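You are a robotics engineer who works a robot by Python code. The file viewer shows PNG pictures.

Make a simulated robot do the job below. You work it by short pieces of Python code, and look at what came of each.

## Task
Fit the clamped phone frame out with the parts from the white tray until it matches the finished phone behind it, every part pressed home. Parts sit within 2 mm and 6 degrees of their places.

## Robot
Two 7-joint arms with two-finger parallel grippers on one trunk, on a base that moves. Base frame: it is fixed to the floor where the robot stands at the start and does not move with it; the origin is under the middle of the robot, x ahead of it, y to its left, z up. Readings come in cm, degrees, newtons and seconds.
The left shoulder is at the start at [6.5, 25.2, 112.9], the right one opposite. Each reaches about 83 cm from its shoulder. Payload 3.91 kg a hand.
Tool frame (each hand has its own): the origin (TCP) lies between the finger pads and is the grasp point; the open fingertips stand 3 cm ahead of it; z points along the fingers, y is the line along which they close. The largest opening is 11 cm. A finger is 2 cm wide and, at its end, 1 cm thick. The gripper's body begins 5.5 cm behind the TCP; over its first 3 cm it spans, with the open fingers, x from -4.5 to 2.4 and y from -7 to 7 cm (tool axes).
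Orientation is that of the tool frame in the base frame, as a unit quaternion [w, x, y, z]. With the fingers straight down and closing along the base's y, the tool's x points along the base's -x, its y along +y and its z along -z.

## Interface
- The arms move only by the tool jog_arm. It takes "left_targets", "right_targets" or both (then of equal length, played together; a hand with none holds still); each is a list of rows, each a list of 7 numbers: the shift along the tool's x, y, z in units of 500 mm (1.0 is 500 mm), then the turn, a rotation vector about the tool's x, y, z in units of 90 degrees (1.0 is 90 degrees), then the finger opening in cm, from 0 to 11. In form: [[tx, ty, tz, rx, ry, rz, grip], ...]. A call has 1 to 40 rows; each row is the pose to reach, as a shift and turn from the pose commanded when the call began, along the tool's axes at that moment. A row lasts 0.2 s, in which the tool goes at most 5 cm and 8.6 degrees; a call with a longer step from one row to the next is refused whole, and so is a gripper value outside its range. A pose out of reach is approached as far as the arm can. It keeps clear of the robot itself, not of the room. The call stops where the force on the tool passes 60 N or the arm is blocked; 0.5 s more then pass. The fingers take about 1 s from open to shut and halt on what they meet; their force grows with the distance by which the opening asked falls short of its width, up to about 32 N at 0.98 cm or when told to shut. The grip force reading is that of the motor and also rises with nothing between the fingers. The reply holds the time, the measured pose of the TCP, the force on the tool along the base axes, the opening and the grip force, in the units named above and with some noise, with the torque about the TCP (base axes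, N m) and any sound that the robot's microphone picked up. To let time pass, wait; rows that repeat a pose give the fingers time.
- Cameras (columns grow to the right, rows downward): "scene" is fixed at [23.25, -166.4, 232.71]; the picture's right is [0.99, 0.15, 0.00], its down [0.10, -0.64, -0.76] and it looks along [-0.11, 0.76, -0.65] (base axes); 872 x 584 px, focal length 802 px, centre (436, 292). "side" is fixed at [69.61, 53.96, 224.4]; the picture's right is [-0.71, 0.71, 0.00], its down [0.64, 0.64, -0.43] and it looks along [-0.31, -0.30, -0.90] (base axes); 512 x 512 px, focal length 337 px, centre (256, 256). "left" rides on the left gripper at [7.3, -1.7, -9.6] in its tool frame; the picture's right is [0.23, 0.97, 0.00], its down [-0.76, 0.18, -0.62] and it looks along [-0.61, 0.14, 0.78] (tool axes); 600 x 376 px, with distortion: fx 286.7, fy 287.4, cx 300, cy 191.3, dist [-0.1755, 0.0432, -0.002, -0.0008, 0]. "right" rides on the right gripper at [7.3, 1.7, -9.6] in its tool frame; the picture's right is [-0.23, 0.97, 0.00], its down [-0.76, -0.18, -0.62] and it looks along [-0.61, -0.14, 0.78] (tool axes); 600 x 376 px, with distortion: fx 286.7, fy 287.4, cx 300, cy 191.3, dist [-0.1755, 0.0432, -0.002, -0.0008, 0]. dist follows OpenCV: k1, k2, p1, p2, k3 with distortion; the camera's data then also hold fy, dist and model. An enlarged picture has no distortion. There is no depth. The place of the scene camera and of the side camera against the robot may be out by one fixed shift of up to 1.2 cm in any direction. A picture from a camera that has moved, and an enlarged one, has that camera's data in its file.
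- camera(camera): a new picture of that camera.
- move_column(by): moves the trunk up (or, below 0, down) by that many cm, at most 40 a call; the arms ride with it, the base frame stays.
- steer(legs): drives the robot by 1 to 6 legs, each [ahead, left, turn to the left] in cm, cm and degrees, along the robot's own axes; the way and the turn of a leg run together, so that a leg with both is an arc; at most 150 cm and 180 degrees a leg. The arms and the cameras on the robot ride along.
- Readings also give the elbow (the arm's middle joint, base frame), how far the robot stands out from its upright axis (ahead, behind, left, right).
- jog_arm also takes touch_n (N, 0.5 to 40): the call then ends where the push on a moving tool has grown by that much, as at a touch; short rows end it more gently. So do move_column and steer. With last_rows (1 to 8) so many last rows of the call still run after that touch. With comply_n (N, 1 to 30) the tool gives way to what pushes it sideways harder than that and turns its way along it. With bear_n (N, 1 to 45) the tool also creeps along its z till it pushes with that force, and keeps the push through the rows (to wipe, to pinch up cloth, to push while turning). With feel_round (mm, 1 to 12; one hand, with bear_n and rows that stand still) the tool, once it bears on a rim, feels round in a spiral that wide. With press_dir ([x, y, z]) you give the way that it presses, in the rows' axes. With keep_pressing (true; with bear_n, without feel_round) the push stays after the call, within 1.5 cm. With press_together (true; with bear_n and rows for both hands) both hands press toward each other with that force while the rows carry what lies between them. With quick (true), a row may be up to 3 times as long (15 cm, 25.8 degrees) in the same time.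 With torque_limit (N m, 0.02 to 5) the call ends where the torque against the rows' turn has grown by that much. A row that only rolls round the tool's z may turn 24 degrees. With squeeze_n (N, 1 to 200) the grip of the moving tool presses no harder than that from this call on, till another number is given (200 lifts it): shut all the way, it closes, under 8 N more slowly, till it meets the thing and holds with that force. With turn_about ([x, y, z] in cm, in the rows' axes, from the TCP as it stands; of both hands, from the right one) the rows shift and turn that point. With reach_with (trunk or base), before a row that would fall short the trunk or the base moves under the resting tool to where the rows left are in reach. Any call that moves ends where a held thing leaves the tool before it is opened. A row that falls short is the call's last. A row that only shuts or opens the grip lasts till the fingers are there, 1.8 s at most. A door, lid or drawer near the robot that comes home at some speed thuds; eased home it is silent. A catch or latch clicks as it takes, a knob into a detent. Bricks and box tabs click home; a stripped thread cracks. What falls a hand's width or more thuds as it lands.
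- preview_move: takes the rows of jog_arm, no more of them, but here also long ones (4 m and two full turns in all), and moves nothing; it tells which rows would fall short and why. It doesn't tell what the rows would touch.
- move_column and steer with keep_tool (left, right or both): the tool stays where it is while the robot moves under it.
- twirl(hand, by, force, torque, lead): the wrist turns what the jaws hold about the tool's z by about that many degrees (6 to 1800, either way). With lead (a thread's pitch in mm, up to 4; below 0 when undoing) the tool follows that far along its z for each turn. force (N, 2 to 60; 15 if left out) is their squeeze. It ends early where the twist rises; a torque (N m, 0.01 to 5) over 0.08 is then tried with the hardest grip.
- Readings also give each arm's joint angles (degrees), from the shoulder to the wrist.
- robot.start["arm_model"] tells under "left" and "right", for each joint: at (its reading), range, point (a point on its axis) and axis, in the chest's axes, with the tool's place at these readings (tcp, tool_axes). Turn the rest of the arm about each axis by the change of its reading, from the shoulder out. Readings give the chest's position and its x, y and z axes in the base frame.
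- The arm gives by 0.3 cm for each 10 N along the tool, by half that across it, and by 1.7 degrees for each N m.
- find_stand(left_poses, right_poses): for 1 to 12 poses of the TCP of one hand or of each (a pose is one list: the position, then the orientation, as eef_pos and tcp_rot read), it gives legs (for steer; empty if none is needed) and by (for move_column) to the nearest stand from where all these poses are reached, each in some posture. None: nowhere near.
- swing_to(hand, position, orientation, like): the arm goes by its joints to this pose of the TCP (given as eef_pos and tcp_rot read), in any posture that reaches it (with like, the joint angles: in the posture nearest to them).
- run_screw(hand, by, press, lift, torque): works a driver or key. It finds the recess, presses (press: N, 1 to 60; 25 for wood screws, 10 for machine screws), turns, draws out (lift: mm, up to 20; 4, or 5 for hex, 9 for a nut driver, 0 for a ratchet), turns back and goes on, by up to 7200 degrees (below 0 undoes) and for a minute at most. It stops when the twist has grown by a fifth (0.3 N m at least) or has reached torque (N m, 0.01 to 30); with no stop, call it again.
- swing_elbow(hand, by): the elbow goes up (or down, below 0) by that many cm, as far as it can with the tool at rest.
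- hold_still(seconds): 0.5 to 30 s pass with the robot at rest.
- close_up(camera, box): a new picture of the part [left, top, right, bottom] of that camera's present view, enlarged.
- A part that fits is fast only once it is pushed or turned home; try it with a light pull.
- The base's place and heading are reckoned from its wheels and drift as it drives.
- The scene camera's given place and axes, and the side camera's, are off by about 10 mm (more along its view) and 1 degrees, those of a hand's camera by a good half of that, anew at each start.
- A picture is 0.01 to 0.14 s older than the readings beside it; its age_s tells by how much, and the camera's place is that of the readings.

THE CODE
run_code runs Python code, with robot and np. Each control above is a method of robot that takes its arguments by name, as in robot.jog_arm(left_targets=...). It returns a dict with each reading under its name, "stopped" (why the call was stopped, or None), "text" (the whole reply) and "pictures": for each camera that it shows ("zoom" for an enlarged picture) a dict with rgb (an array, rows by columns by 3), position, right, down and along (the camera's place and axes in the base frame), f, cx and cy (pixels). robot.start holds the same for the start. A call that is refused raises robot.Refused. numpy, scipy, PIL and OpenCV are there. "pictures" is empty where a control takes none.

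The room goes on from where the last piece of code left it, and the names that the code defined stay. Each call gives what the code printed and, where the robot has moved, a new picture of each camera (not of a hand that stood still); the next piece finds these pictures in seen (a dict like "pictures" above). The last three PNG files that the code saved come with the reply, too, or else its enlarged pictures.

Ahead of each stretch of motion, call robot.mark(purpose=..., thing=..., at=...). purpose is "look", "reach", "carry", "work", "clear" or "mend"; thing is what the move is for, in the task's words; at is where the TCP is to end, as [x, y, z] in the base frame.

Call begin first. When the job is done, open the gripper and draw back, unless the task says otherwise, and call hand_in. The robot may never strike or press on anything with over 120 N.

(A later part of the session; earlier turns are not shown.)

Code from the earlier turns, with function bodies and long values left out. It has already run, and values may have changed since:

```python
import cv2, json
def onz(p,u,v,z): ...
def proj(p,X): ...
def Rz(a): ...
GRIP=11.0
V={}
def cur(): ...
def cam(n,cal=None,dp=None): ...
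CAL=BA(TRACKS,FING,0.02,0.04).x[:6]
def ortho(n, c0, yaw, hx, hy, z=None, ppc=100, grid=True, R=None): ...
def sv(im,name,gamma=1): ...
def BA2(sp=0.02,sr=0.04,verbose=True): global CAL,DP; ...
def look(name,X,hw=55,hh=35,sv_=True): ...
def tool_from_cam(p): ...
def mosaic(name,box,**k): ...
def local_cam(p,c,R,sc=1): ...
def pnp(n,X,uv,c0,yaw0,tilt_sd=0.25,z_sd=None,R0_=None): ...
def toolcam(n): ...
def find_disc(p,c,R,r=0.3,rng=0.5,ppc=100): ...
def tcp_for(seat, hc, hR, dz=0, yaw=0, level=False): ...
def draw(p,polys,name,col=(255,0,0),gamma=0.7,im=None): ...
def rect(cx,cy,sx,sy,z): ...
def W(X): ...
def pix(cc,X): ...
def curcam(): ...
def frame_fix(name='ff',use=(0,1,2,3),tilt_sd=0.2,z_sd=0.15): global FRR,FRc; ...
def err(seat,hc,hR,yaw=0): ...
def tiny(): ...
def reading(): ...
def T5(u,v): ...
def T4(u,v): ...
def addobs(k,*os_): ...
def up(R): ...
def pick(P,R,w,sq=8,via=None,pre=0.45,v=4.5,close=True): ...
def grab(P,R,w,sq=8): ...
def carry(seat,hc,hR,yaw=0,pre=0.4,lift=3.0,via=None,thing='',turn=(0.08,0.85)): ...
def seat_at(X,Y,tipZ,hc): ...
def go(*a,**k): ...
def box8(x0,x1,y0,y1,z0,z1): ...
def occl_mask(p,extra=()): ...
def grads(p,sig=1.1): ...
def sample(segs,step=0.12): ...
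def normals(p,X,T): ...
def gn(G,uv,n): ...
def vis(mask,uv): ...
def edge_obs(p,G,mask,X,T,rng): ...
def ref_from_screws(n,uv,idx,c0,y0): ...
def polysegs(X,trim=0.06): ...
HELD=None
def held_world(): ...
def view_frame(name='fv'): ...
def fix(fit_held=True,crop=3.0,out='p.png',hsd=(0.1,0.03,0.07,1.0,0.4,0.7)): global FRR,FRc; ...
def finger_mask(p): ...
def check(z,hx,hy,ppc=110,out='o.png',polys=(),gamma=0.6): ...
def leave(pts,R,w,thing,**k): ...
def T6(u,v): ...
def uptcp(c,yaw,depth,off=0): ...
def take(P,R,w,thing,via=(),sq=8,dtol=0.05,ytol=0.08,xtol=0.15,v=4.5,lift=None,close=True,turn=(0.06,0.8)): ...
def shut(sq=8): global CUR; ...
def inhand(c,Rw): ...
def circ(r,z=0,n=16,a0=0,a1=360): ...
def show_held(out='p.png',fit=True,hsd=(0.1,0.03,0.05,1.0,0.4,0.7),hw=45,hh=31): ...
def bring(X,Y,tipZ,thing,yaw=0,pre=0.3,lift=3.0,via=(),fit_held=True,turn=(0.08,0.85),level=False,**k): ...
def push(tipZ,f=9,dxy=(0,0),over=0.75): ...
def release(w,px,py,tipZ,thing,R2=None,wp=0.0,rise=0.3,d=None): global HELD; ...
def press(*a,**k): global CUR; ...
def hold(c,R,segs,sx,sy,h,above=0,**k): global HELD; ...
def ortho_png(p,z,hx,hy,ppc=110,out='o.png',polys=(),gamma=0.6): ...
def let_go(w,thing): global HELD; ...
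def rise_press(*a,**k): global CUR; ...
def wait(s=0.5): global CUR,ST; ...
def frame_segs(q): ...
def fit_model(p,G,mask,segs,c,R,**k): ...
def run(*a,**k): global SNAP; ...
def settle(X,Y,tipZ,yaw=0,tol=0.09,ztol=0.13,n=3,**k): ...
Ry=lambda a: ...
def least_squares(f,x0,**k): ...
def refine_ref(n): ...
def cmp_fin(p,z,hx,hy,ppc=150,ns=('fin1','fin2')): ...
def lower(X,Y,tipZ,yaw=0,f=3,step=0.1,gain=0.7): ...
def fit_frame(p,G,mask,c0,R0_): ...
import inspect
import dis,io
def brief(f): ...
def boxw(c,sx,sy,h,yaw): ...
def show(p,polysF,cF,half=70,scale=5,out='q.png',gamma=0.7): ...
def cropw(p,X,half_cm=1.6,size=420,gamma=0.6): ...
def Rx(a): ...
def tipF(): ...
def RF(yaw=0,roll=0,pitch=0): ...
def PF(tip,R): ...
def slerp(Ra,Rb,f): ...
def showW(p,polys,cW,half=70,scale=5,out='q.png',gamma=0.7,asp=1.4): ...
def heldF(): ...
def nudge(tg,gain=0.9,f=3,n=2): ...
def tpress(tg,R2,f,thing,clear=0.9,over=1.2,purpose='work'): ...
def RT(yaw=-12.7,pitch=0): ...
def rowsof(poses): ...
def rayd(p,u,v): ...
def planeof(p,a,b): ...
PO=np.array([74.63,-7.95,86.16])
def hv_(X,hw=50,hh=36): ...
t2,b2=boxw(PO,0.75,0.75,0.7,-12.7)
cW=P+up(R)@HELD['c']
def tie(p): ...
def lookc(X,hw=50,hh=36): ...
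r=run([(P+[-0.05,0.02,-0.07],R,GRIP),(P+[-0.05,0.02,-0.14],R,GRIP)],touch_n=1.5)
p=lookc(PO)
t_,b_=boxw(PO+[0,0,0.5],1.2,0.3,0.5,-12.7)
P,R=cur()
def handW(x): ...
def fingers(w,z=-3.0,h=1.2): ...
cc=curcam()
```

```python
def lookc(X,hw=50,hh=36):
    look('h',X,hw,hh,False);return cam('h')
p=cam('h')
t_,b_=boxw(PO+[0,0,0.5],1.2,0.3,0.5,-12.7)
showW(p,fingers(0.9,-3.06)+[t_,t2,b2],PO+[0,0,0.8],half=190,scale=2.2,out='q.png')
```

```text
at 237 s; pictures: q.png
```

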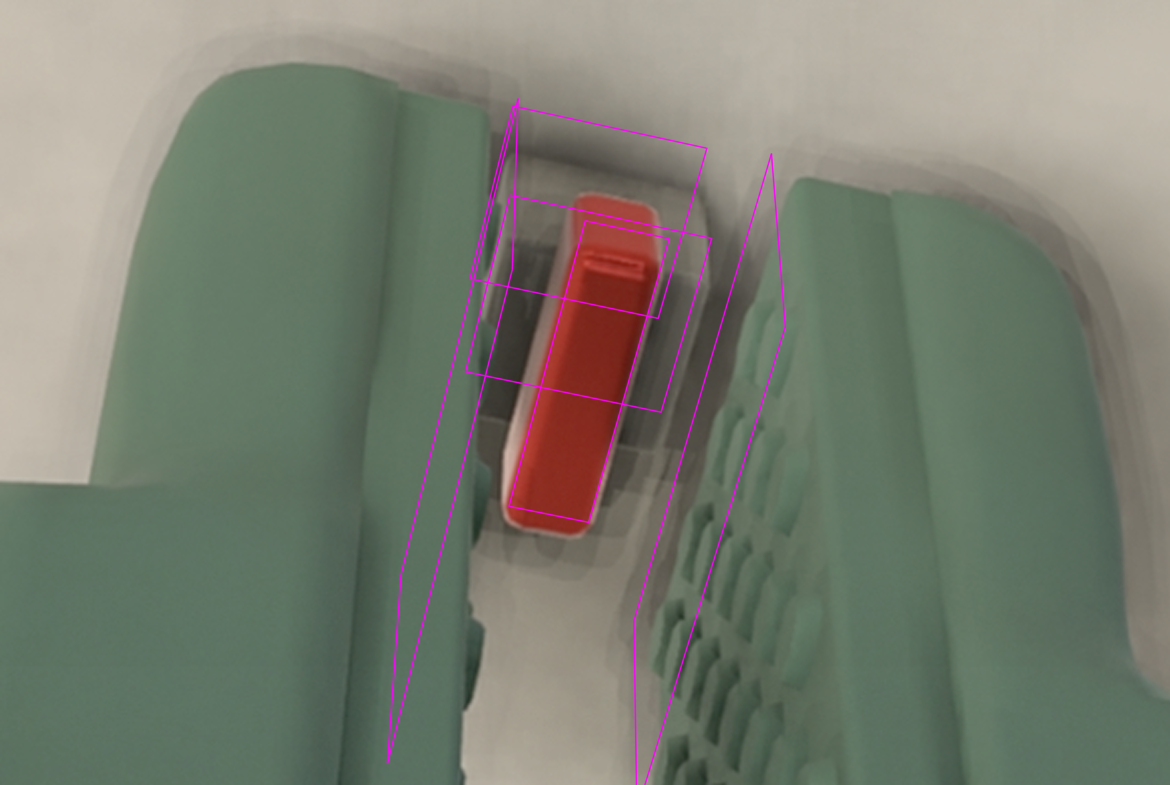

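```python
Ry0=Rz(-12.7)
BC=PO+Ry0@np.array([0.10,-0.03,0.25]);PO=PO+Ry0@np.array([0.15,-0.03,0])
TIP=3.06
def PW(tip,R): return np.array(tip,float)-TIP*R[:,2]
def tipW():
    P,R=cur();return P+TIP*R[:,2]
def sm(s): return 3*s*s-2*s**3
t0=tipW();R2=RT(77.3,35)
robot.mark(purpose='mend',thing='red button',at=list(PW(BC,R2)))
P,R=cur()
poses=[(P+[0,0,0.5],R,GRIP)]
n=14
for i in range(1,n+1):
    s=i/n;Ri=RT(-12.7+90*s,35*s)
    z=np.interp(s,[0,0.15,0.8,1],[t0[2]+0.9,87.9,87.9,BC[2]+1.0])
    xy=t0[:2]+(BC[:2]-t0[:2])*s
    poses.append((PW([xy[0],xy[1],z],Ri),Ri,1.0+0.75*min(1,2*s)))
poses.append((PW(BC+[0,0,0.75],R2),R2,1.75))
r=run(poses);print(r['stopped'],r['left_joint angles'],r['left_elbow'])
p=lookc(BC,55,42)
def btn(c,ang,yaw=-12.7):
    # button with long axis along tray x, turned by ang about it; c = centre
    M=Rz(yaw)@Rx(ang)
    f=lambda x,y,z:np.array(c)+M@np.array([x,y,z])
    return [[f(-.6,-.15,z),f(.6,-.15,z),f(.6,.15,z),f(-.6,.15,z)] for z in (0.25,-0.25)]
def fingersT(w):
    P,R=cur()
    return [[P+R@np.array(x) for x in ([-1,s*w/2,TIP],[1,s*w/2,TIP],[1,s*w/2,1.8],[-1,s*w/2,1.8])] for s in (-1,1)]
t2,b2=boxw(PO,0.75,0.75,0.7,-12.7)
showW(p,btn(BC,0)+[t2]+fingersT(1.75),BC+[0,0,0.3],half=200,scale=2.2,asp=1.5);print(tipW()-BC)
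```

```text
t 240.7 at [74.93 -6.23 89.87] err [-0.18  0.06  0.2 ] rot [ 0.01  0.18 -0.31] F [0.1, -0.2, -0.3] w 1.83 gf 0.1 ['stops so far: 1']
None [72.0, 60.3, -43.9, 105.2, 93.1, -72.1, 140.0] [61.52, 30.52, 101.32]
[-0.2   0.06  0.96]
at 241 s; pictures: scene, left, side, q.png
```

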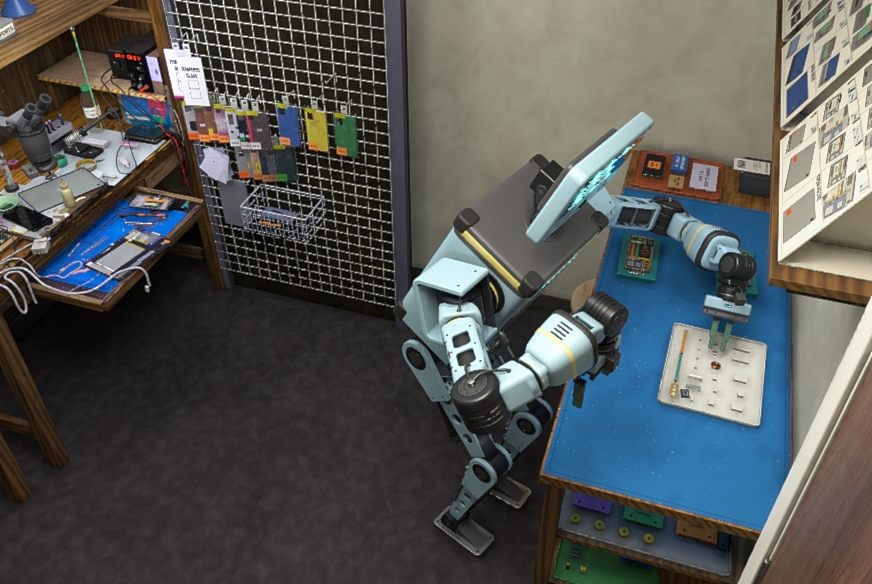

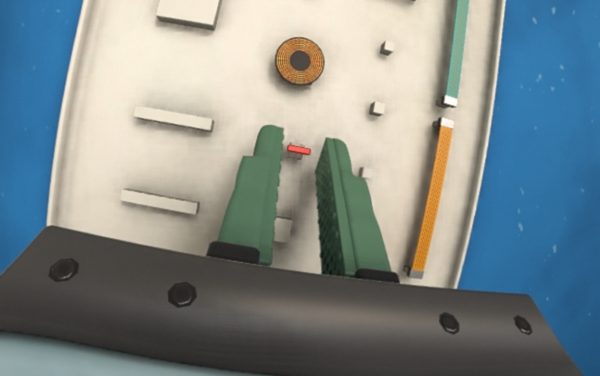

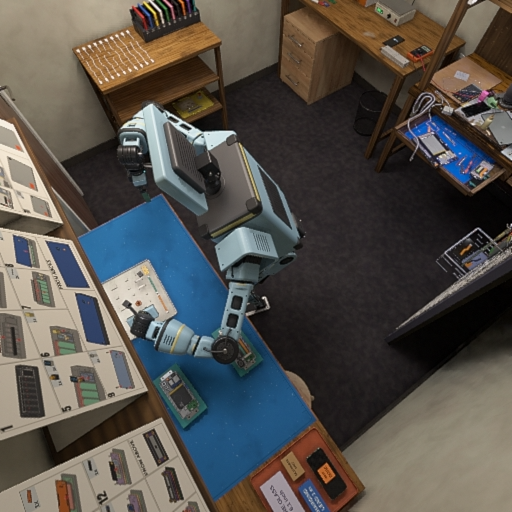

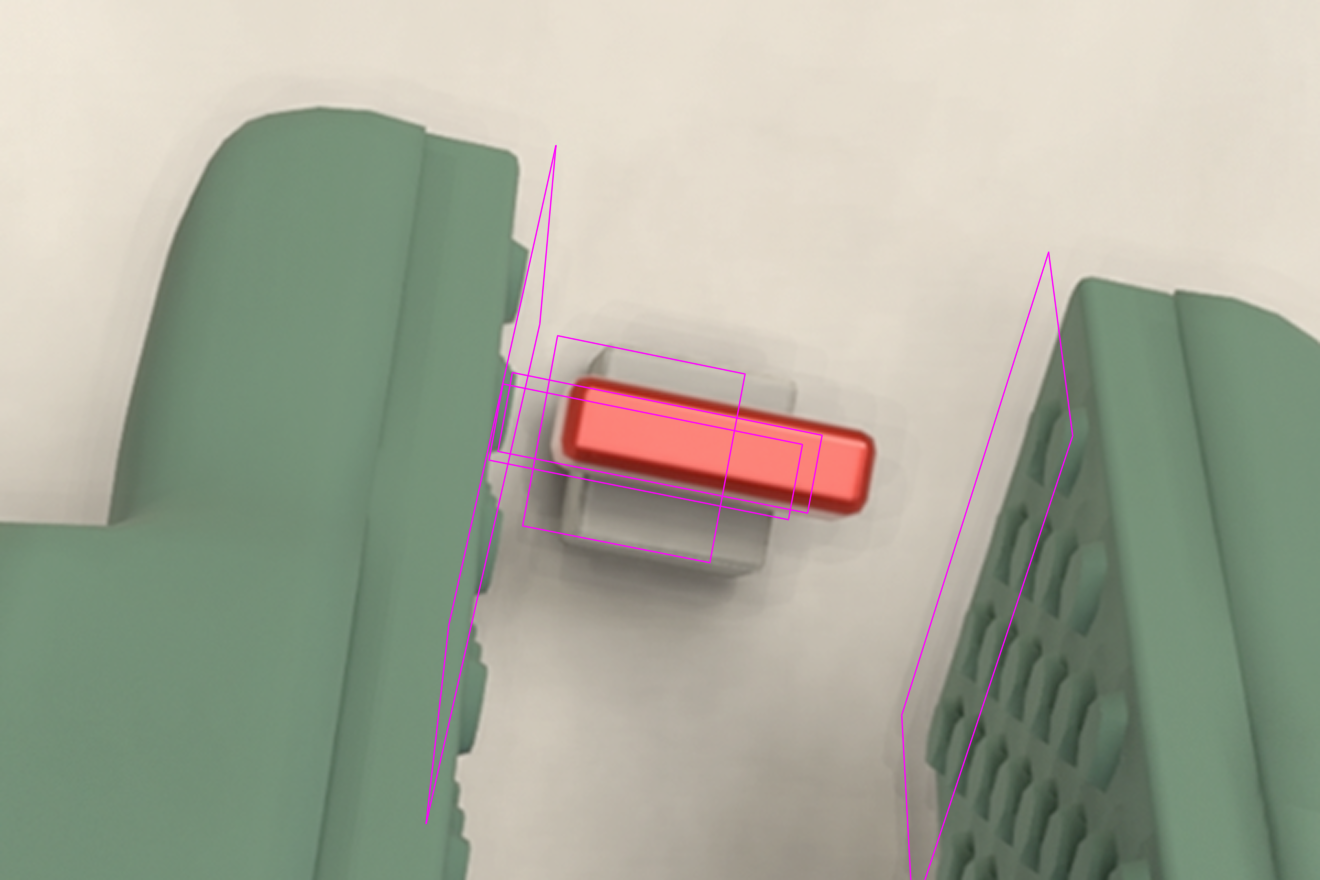

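```python
def redfit(p,c,ang,half=130):
    c=np.array(c,float)
    uv=np.array(proj(p,c)).ravel();x0=int(uv[0]-half);y0=int(uv[1]-half)
    im=p['rgb'][y0:y0+2*half,x0:x0+2*half].astype(float)
    m=((im[...,0]>1.35*im[...,1]+4)&(im[...,0]>1.35*im[...,2]+4)).astype(np.uint8)
    n,lab,st,ce=cv2.connectedComponentsWithStats(m);k=1+np.argmax(st[1:,4])
    ys,xs=np.nonzero(lab==k);hull=cv2.convexHull(np.c_[xs,ys].astype(np.int32))
    Mo=cv2.moments(hull);o=np.array([Mo['m10'],Mo['m01']])/Mo['m00']+[x0,y0]
    cc=c.copy()
    for _ in range(3):
        q=np.array([np.array(proj(p,x)).ravel() for f in btn(cc,ang) for x in f]).astype(np.float32)
        Mm=cv2.moments(cv2.convexHull(q));mm=np.array([Mm['m10'],Mm['m01']])/Mm['m00']
        cc=cc+np.array(onz(p,o[0],o[1],c[2]))-np.array(onz(p,mm[0],mm[1],c[2]))
    print('area ratio %.2f'%(Mo['m00']/Mm['m00']),'shift',Ry0.T@(cc-c));return cc
B1=redfit(p,BC,0);PO1=PO+(B1-BC)
P,R=cur();d=B1-tipW();R2=RT(77.3,35)
r=run([(P+d*np.array([1,1,f]),R2,GRIP) for f in (0.3,0.7,1.0)],touch_n=2.5)
p=lookc(B1,55,42)
t2,b2=boxw(PO1,0.75,0.75,0.7,-12.7)
showW(p,btn(B1,0)+[t2]+fingersT(1.75),B1+[0,0,0.0],half=200,scale=2.2,asp=1.5);print(Ry0.T@(tipW()-B1))
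B2=redfit(p,B1,0)
```

```text
area ratio 0.96 shift [-0.24 -0.05  0.  ]
t 241.6 at [75.01 -6.33 88.89] err [ 0.13 -0.04 -0.03] rot [0.03 0.11 0.23] F [-0.4, 0.2, 0.7] w 1.83 gf 0.0 ['stops so far: 1']
[ 0.15 -0.01 -0.03]
area ratio 0.95 shift [ 0.1  -0.01  0.  ]
at 242 s; pictures: scene, left, side, q.png
```

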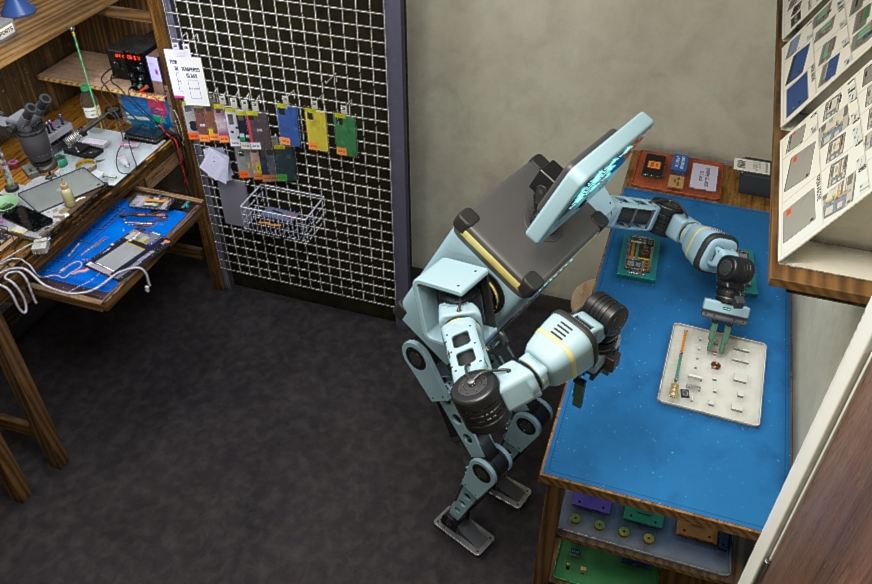

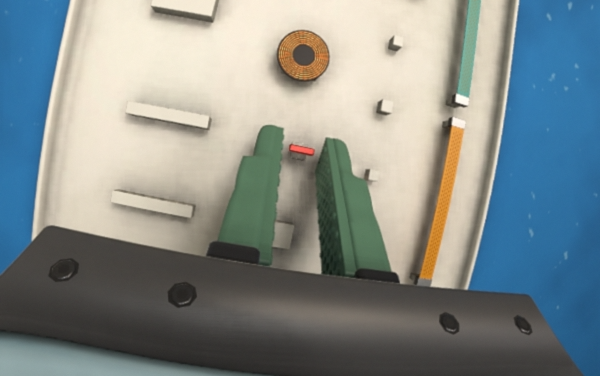

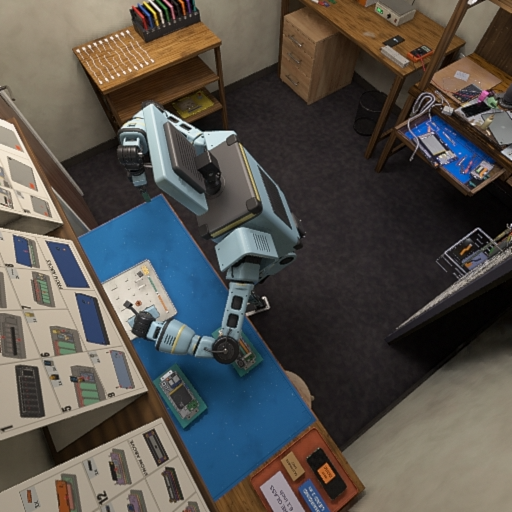

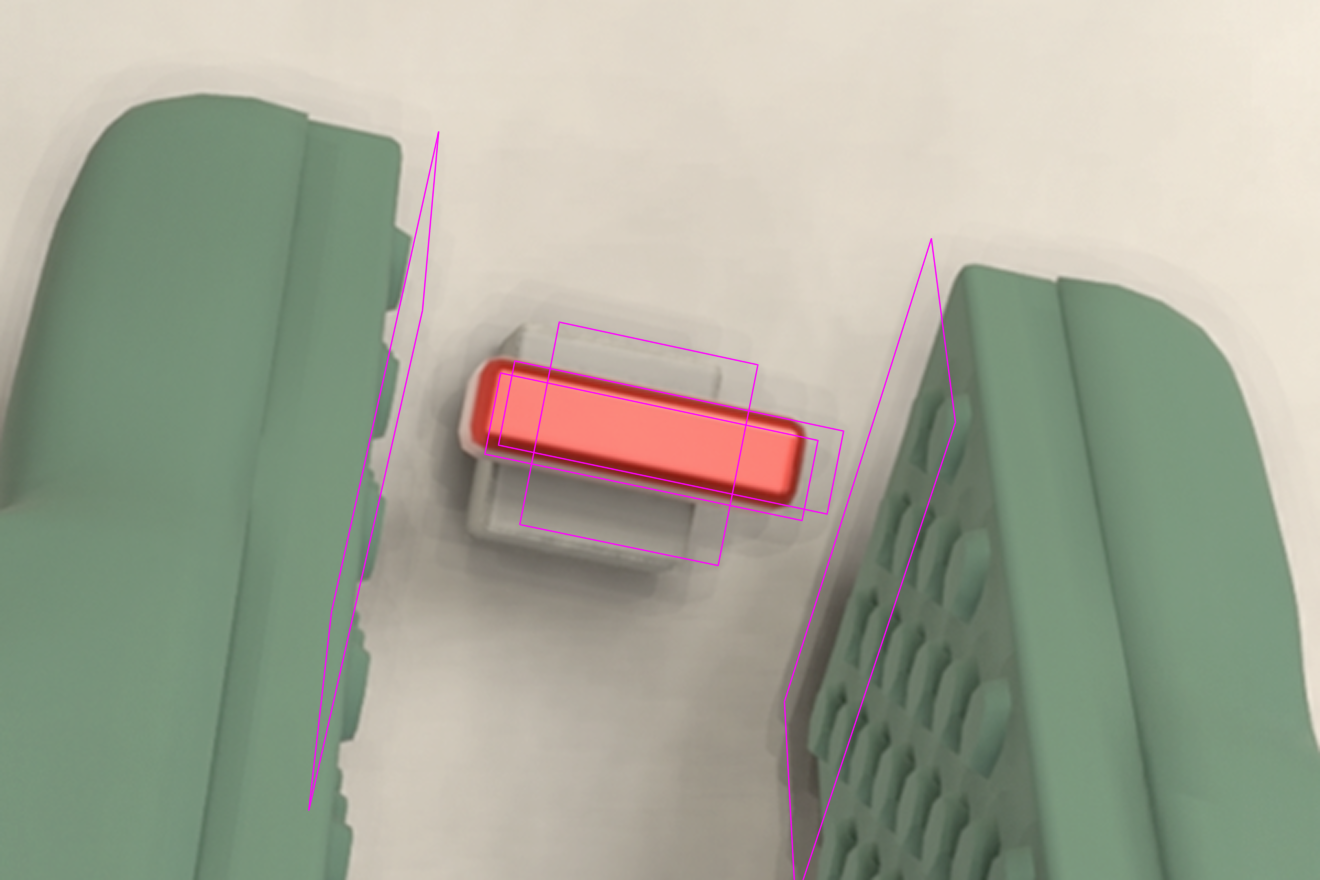

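```python
r=shut(8)
assert 1.05<r['left_width']<1.25
P,R=cur()
cin=R.T@(B2-P);cin[1]=0;print('centre in tool',cin)
Bc=B2.copy();POc=PO1+(B2-B1)
def PB(c,R): return np.array(c,float)-R@cin
c0_=P+R@cin
tgt=np.array([POc[0],POc[1],86.16+0.226])+Ry0@np.array([0,0.0,0])
poses=[(PB(c0_+[0,0,0.35],R),R,GRIP)]
n=10
for i in range(1,n+1):
    s=i/n;Ri=RT(77.3,35-70*s)
    poses.append((PB(c0_+(tgt-c0_)*s+[0,0,np.interp(s,[0,0.2,0.8,1],[0.5,0.7,0.7,0.55])],Ri),Ri,GRIP))
poses.append((PB(tgt+[0,0,0.45],Ri),Ri,GRIP))
r=run(poses);print(r['stopped'],r['left_joint angles'],r['left_elbow'])
P,R=cur();cW=P+R@cin;print(Ry0.T@(cW-tgt))
p=lookc(cW,55,42)
t2,b2=boxw(POc,0.75,0.75,0.7,-12.7)
showW(p,btn(cW,70)+[t2,b2],cW,half=200,scale=2.2,asp=1.5)
```

```text
t 242.6 at [74.94 -6.33 88.92] err [-0.07  0.    0.03] rot [-0.01 -0.06 -0.01] F [-0.3, 0.2, -0.7] w 1.14 gf 10.1 ['stops so far: 1']
Traceback (most recent call last):
  File "code150", line 2, in <module>
    assert 1.05<r['left_width']<1.25
                ~^^^^^^^^^^^^^^
TypeError: 'NoneType' object is not subscriptable
at 243 s; pictures: scene, left, side
```

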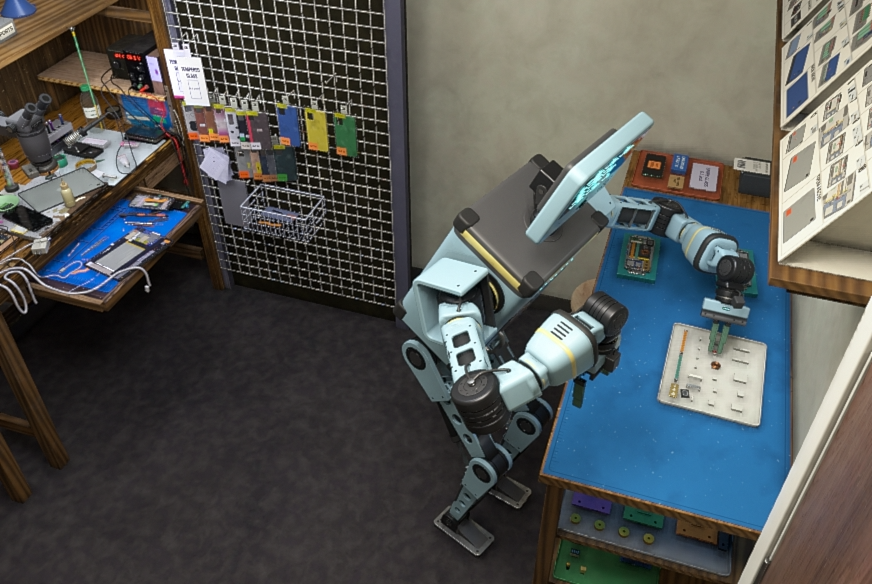

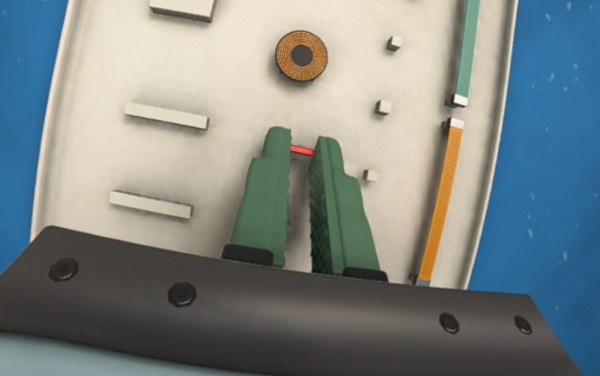

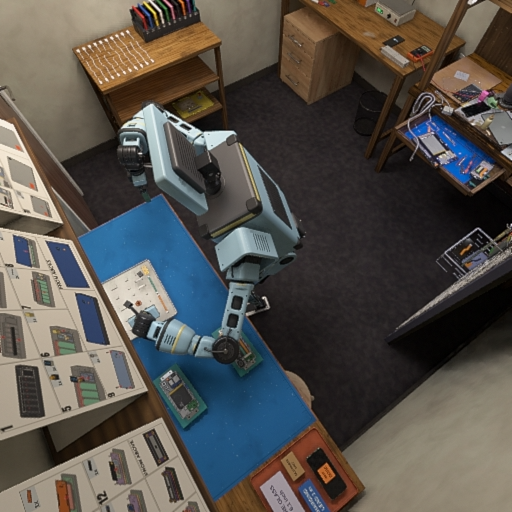

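```python
P,R=cur()
cin=R.T@(B2-P);cin[1]=0;print('centre in tool',cin)
Bc=B2.copy();POc=PO1+(B2-B1)
def PB(c,R): return np.array(c,float)-R@cin
c0_=P+R@cin
tgt=np.array([POc[0],POc[1],86.16+0.226])
poses=[(PB(c0_+[0,0,0.35],R),R,GRIP)]
n=10
for i in range(1,n+1):
    s=i/n;Ri=RT(77.3,35-70*s)
    poses.append((PB(c0_+(tgt-c0_)*s+[0,0,np.interp(s,[0,0.2,0.8,1],[0.5,0.75,0.75,0.65])],Ri),Ri,GRIP))
poses.append((PB(tgt+[0,0,0.5],Ri),Ri,GRIP))
r=run(poses);print(r['stopped'],r['left_joint angles'],r['left_elbow'])
P,R=cur();cW=P+R@cin;print(Ry0.T@(cW-tgt))
p=lookc(cW,55,42)
t2,b2=boxw(POc,0.75,0.75,0.7,-12.7)
showW(p,btn(cW,70)+[t2,b2],cW,half=200,scale=2.2,asp=1.5)
```

```text
centre in tool [0.   0.   3.04]
t 245.4 at [74.25 -9.56 89.24] err [ 0.    0.18 -0.14] rot [ 0.09  0.21 -0.08] F [0.5, 0.9, -0.7] w 1.14 gf 9.8 ['stops so far: 1']
None [113.4, 28.3, -97.6, 87.0, 78.5, -114.4, 165.2] [68.47, 9.86, 110.2]
[-0.04  0.18  0.36]
at 245 s; pictures: scene, left, side, q.png
```

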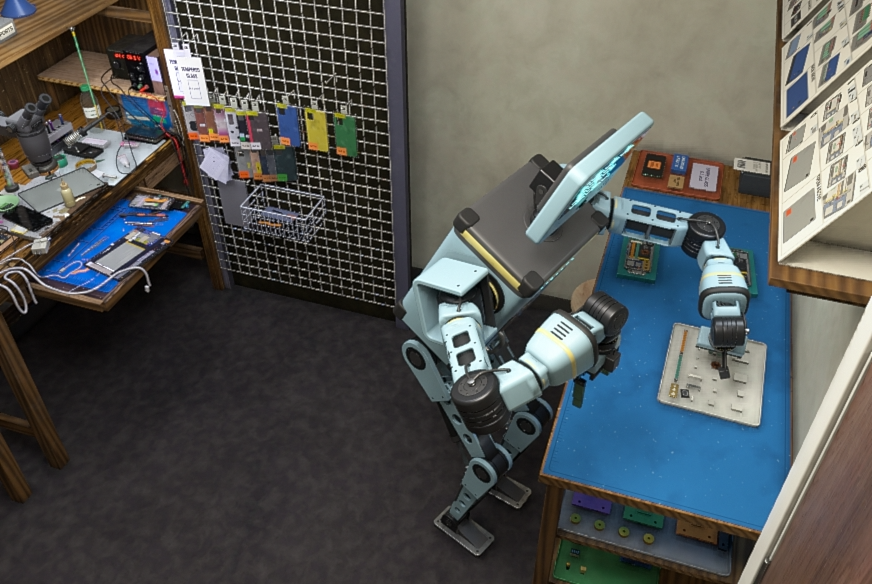

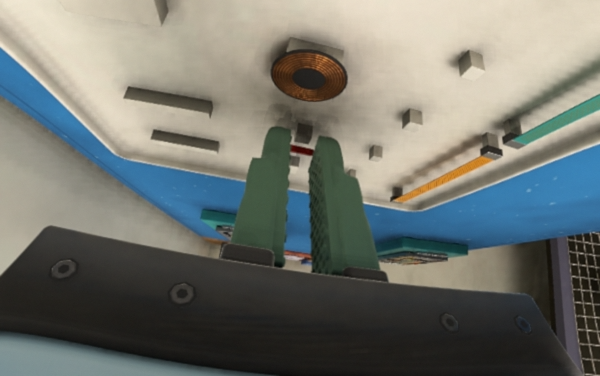

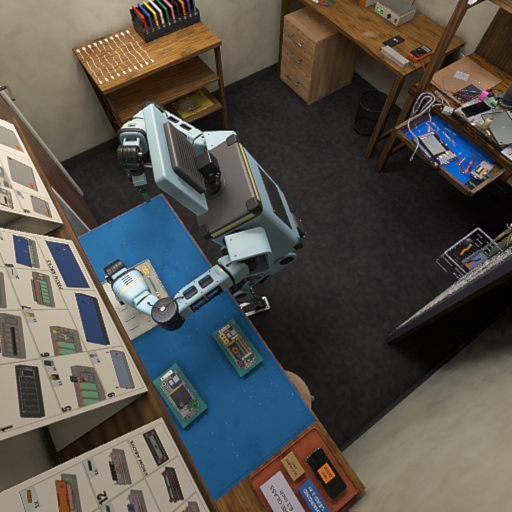

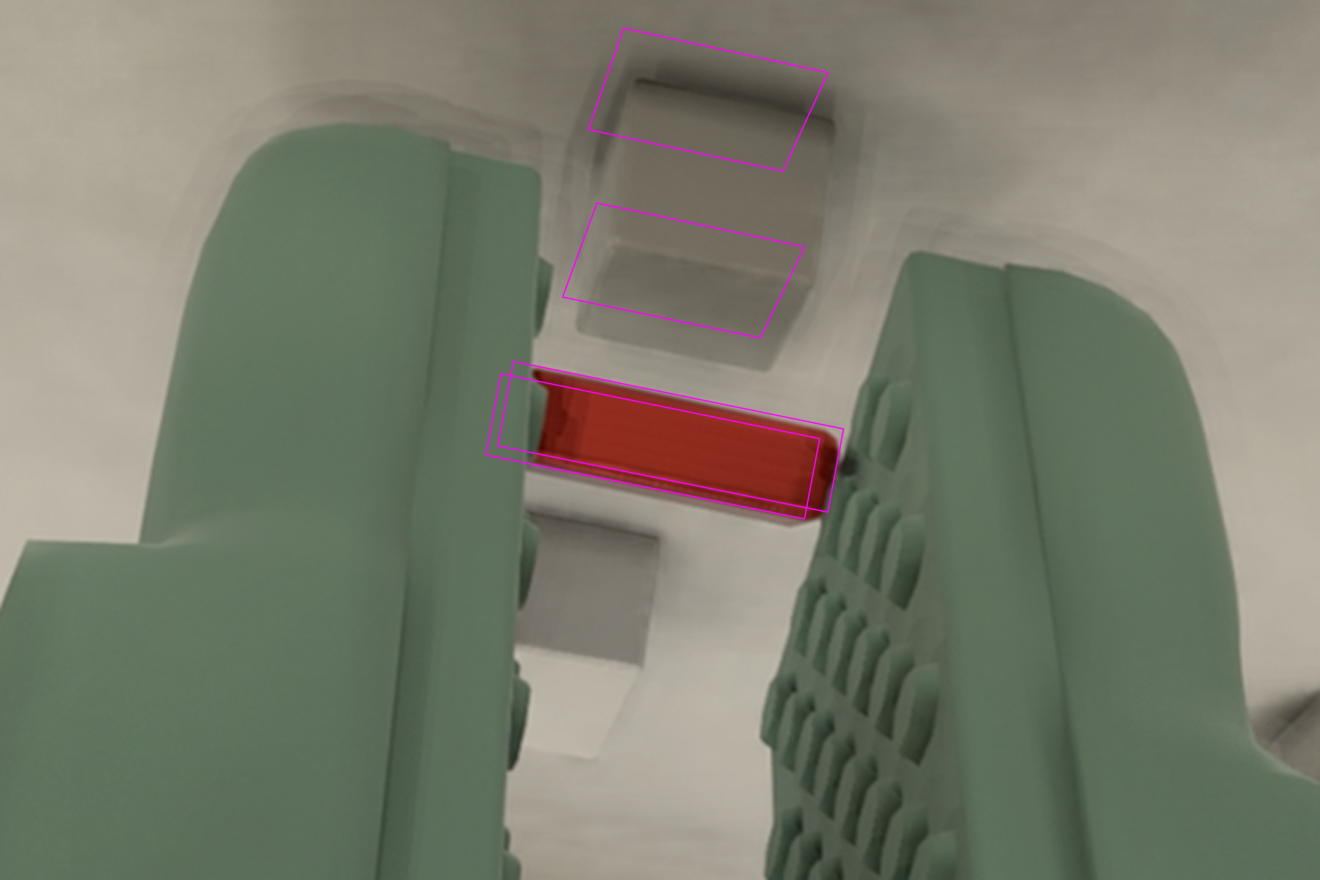

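```python
P,R=cur();d=Ry0@np.array([0,-0.05,0])
r=run([(P+d+[0,0,-z],R,GRIP) for z in (0.1,0.22,0.34,0.46,0.58)],touch_n=1.5)
P,R=cur();cW=P+R@cin;print(Ry0.T@(cW-tgt),r['stopped'])
p=lookc(cW,55,42)
showW(p,btn(cW,70)+[t2,b2],cW,half=150,scale=3,asp=1.5)
```

```text
t 247.0 at [74.4  -9.69 88.81] err [ 0.16 -0.08  0.15] rot [-0.18  0.01 -0.04] F [0.4, -0.5, 0.3] w 1.14 gf 9.2 ['stops so far: 1', 'stopped in row 5 (left hand): the force on the tool changed ']
[ 0.14  0.08 -0.07] stopped in row 5 (left hand): the force on the tool changed by as much as was asked; the commanded pose now lies on the row's line, as far along as the tool got
at 247 s; pictures: scene, left, side, q.png
```

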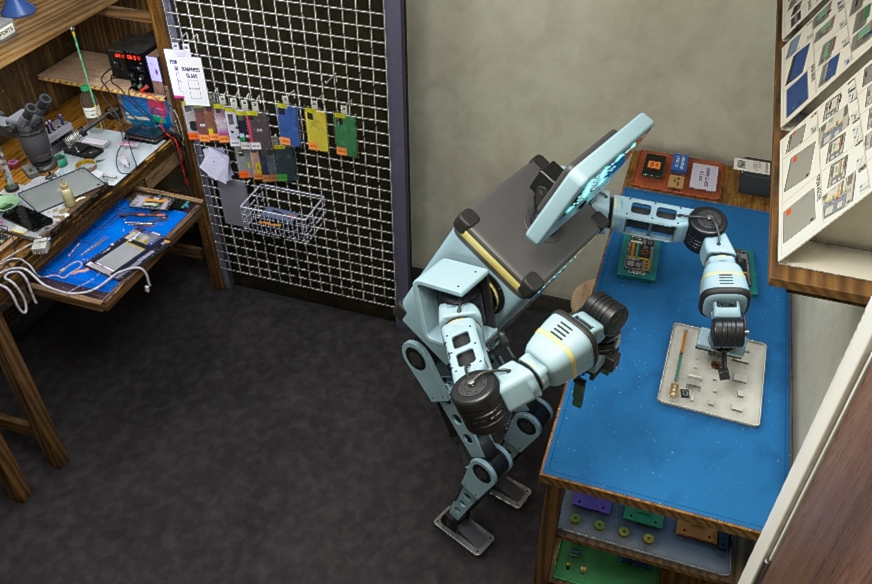

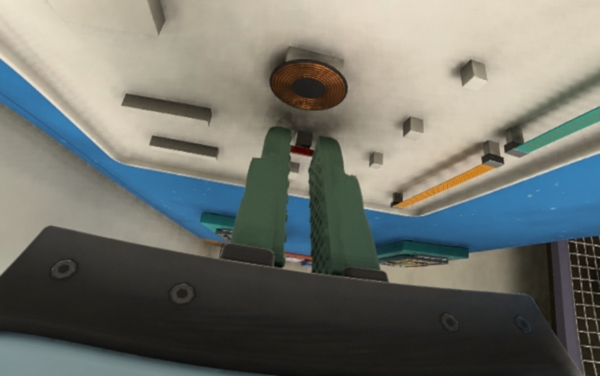

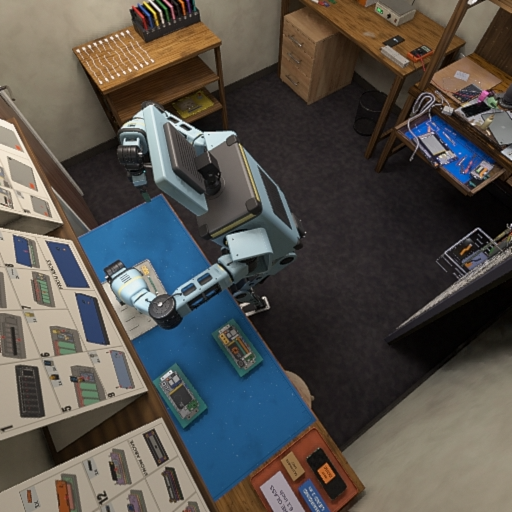

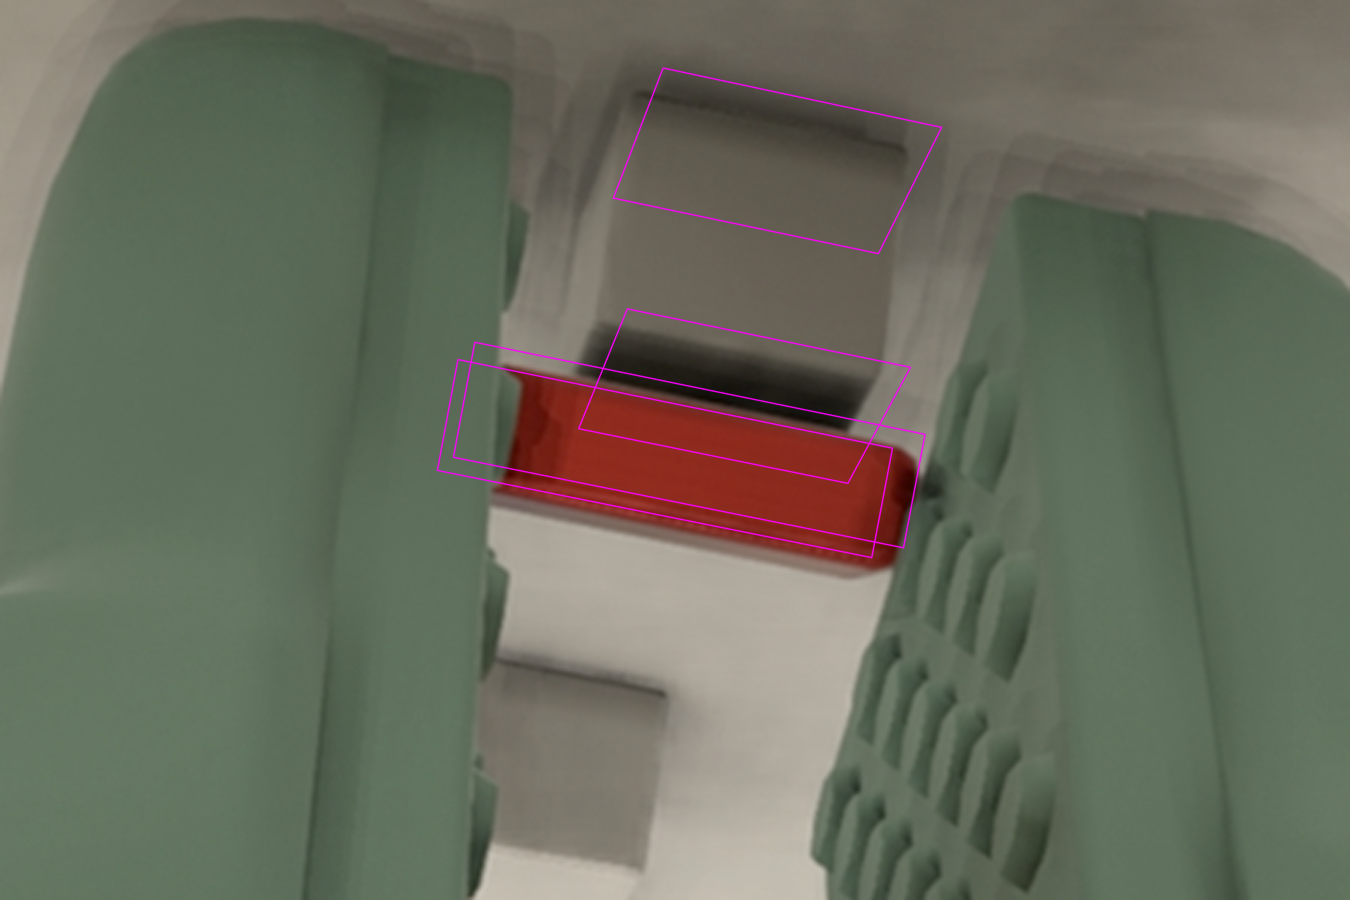

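```python
P,R=cur();d=Ry0@np.array([-0.03,0.10,0.0])
r=run([(P+d,R,GRIP),(P+d,R,1.75)],squeeze_n=200)
HELD=None
P,R=cur();cW=P+R@cin;print(Ry0.T@(cW-tgt))
p=lookc(cW,55,42)
showW(p,btn(np.array([cW[0],cW[1],86.31]),90)+[t2,b2],cW,half=150,scale=3,asp=1.5)
```

```text
t 247.5 at [74.27 -9.57 88.93] err [-0.12  0.01  0.12] rot [ 0.06 -0.05 -0.01] F [0.5, 0.9, -0.3] w 1.75 gf 0.0 ['stops so far: 1']
[-0.01  0.17  0.05]
at 248 s; pictures: scene, left, side, q.png
```

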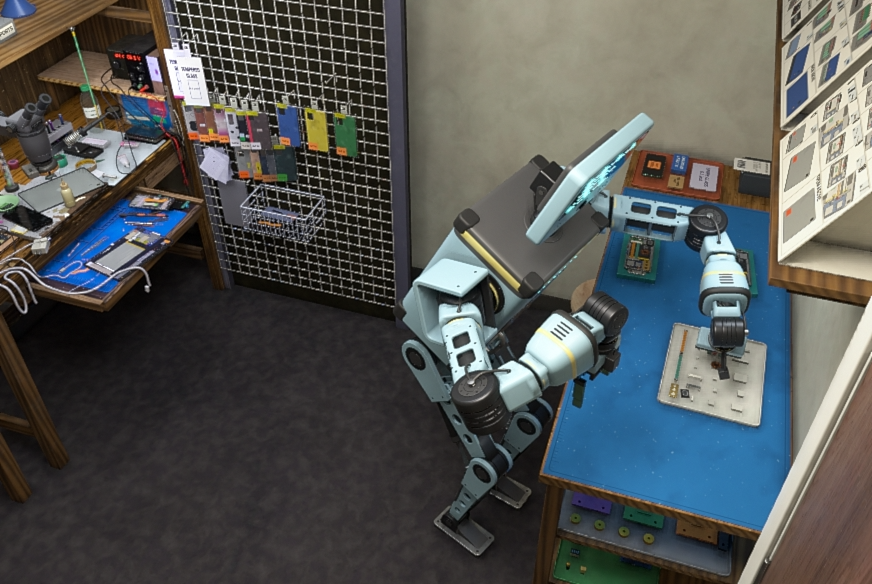

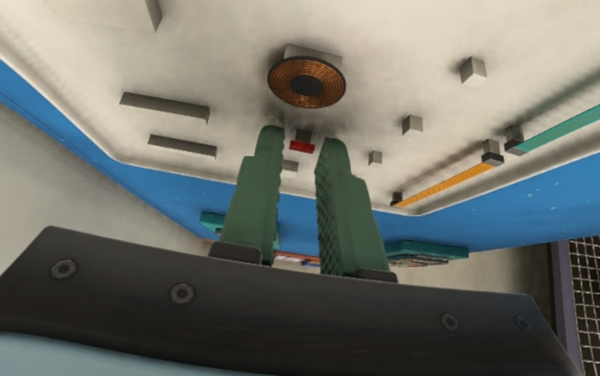

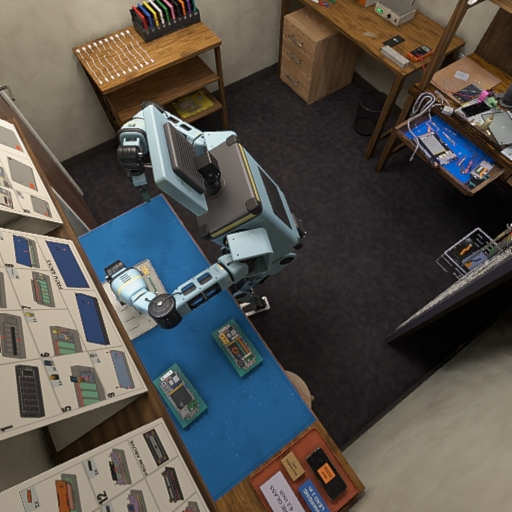

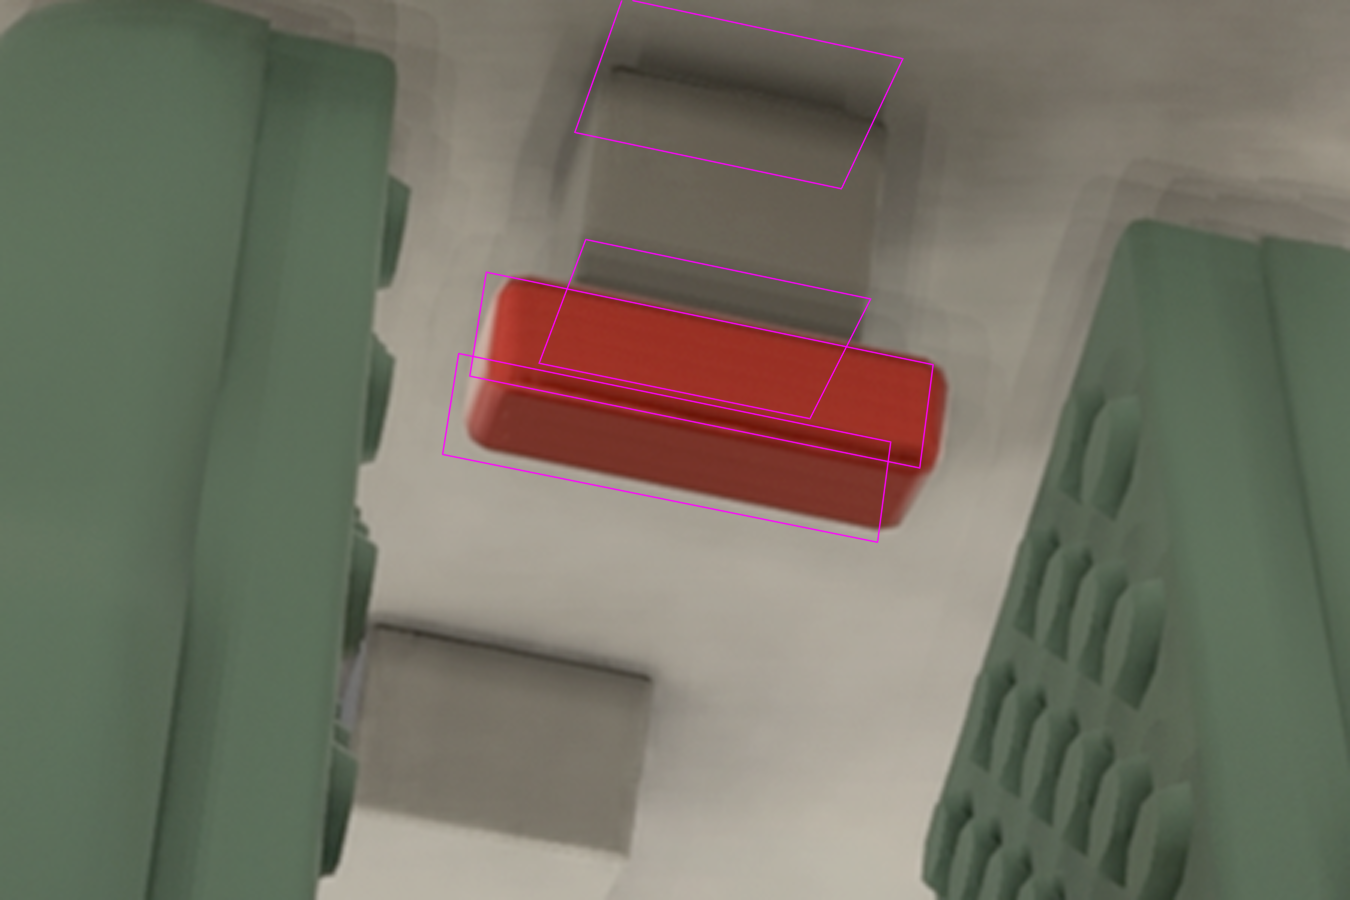

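```python
BL=np.array([POc[0],POc[1],86.31])+Ry0@np.array([-0.08,0.05,0])
t0=tipW();P,R=cur()
poses=[(P+[0,0,0.45],R,GRIP)]
n=11
for i in range(1,n+1):
    s=i/n;Ri=RT(77.3,-35+77*s)
    xy=t0[:2]+(BL[:2]-t0[:2])*s
    poses.append((PW([xy[0],xy[1],np.interp(s,[0,0.2,0.8,1],[t0[2]+0.6,87.4,87.4,BL[2]+0.85])],Ri),Ri,GRIP))
poses.append((PW(BL+[0,0,0.65],Ri),Ri,GRIP))
r=run(poses);print(r['stopped'],r['left_joint angles'],r['left_elbow'])
p=lookc(BL,55,42)
B1=redfit(p,BL,90);print(Ry0.T@(tipW()-B1))
t2,b2=boxw(POc,0.75,0.75,0.7,-12.7)
showW(p,btn(B1,90)+[t2]+fingersT(1.75),BL+[0,0,0.3],half=200,scale=2.2,asp=1.5)
```

```text
t 250.5 at [74.94 -6.29 89.08] err [-0.07 -0.31 -0.15] rot [-0.09 -0.27  0.09] F [0.7, -0.3, 0.1] w 1.75 gf 0.0 ['stops so far: 1']
None [100.8, 69.3, -85.3, 104.9, 112.8, -49.3, 129.3] [62.5, 32.84, 108.44]
area ratio 0.93 shift [ 0.13 -0.41  0.  ]
[-0.12  0.09  0.5 ]
at 250 s; pictures: scene, left, side, q.png
```

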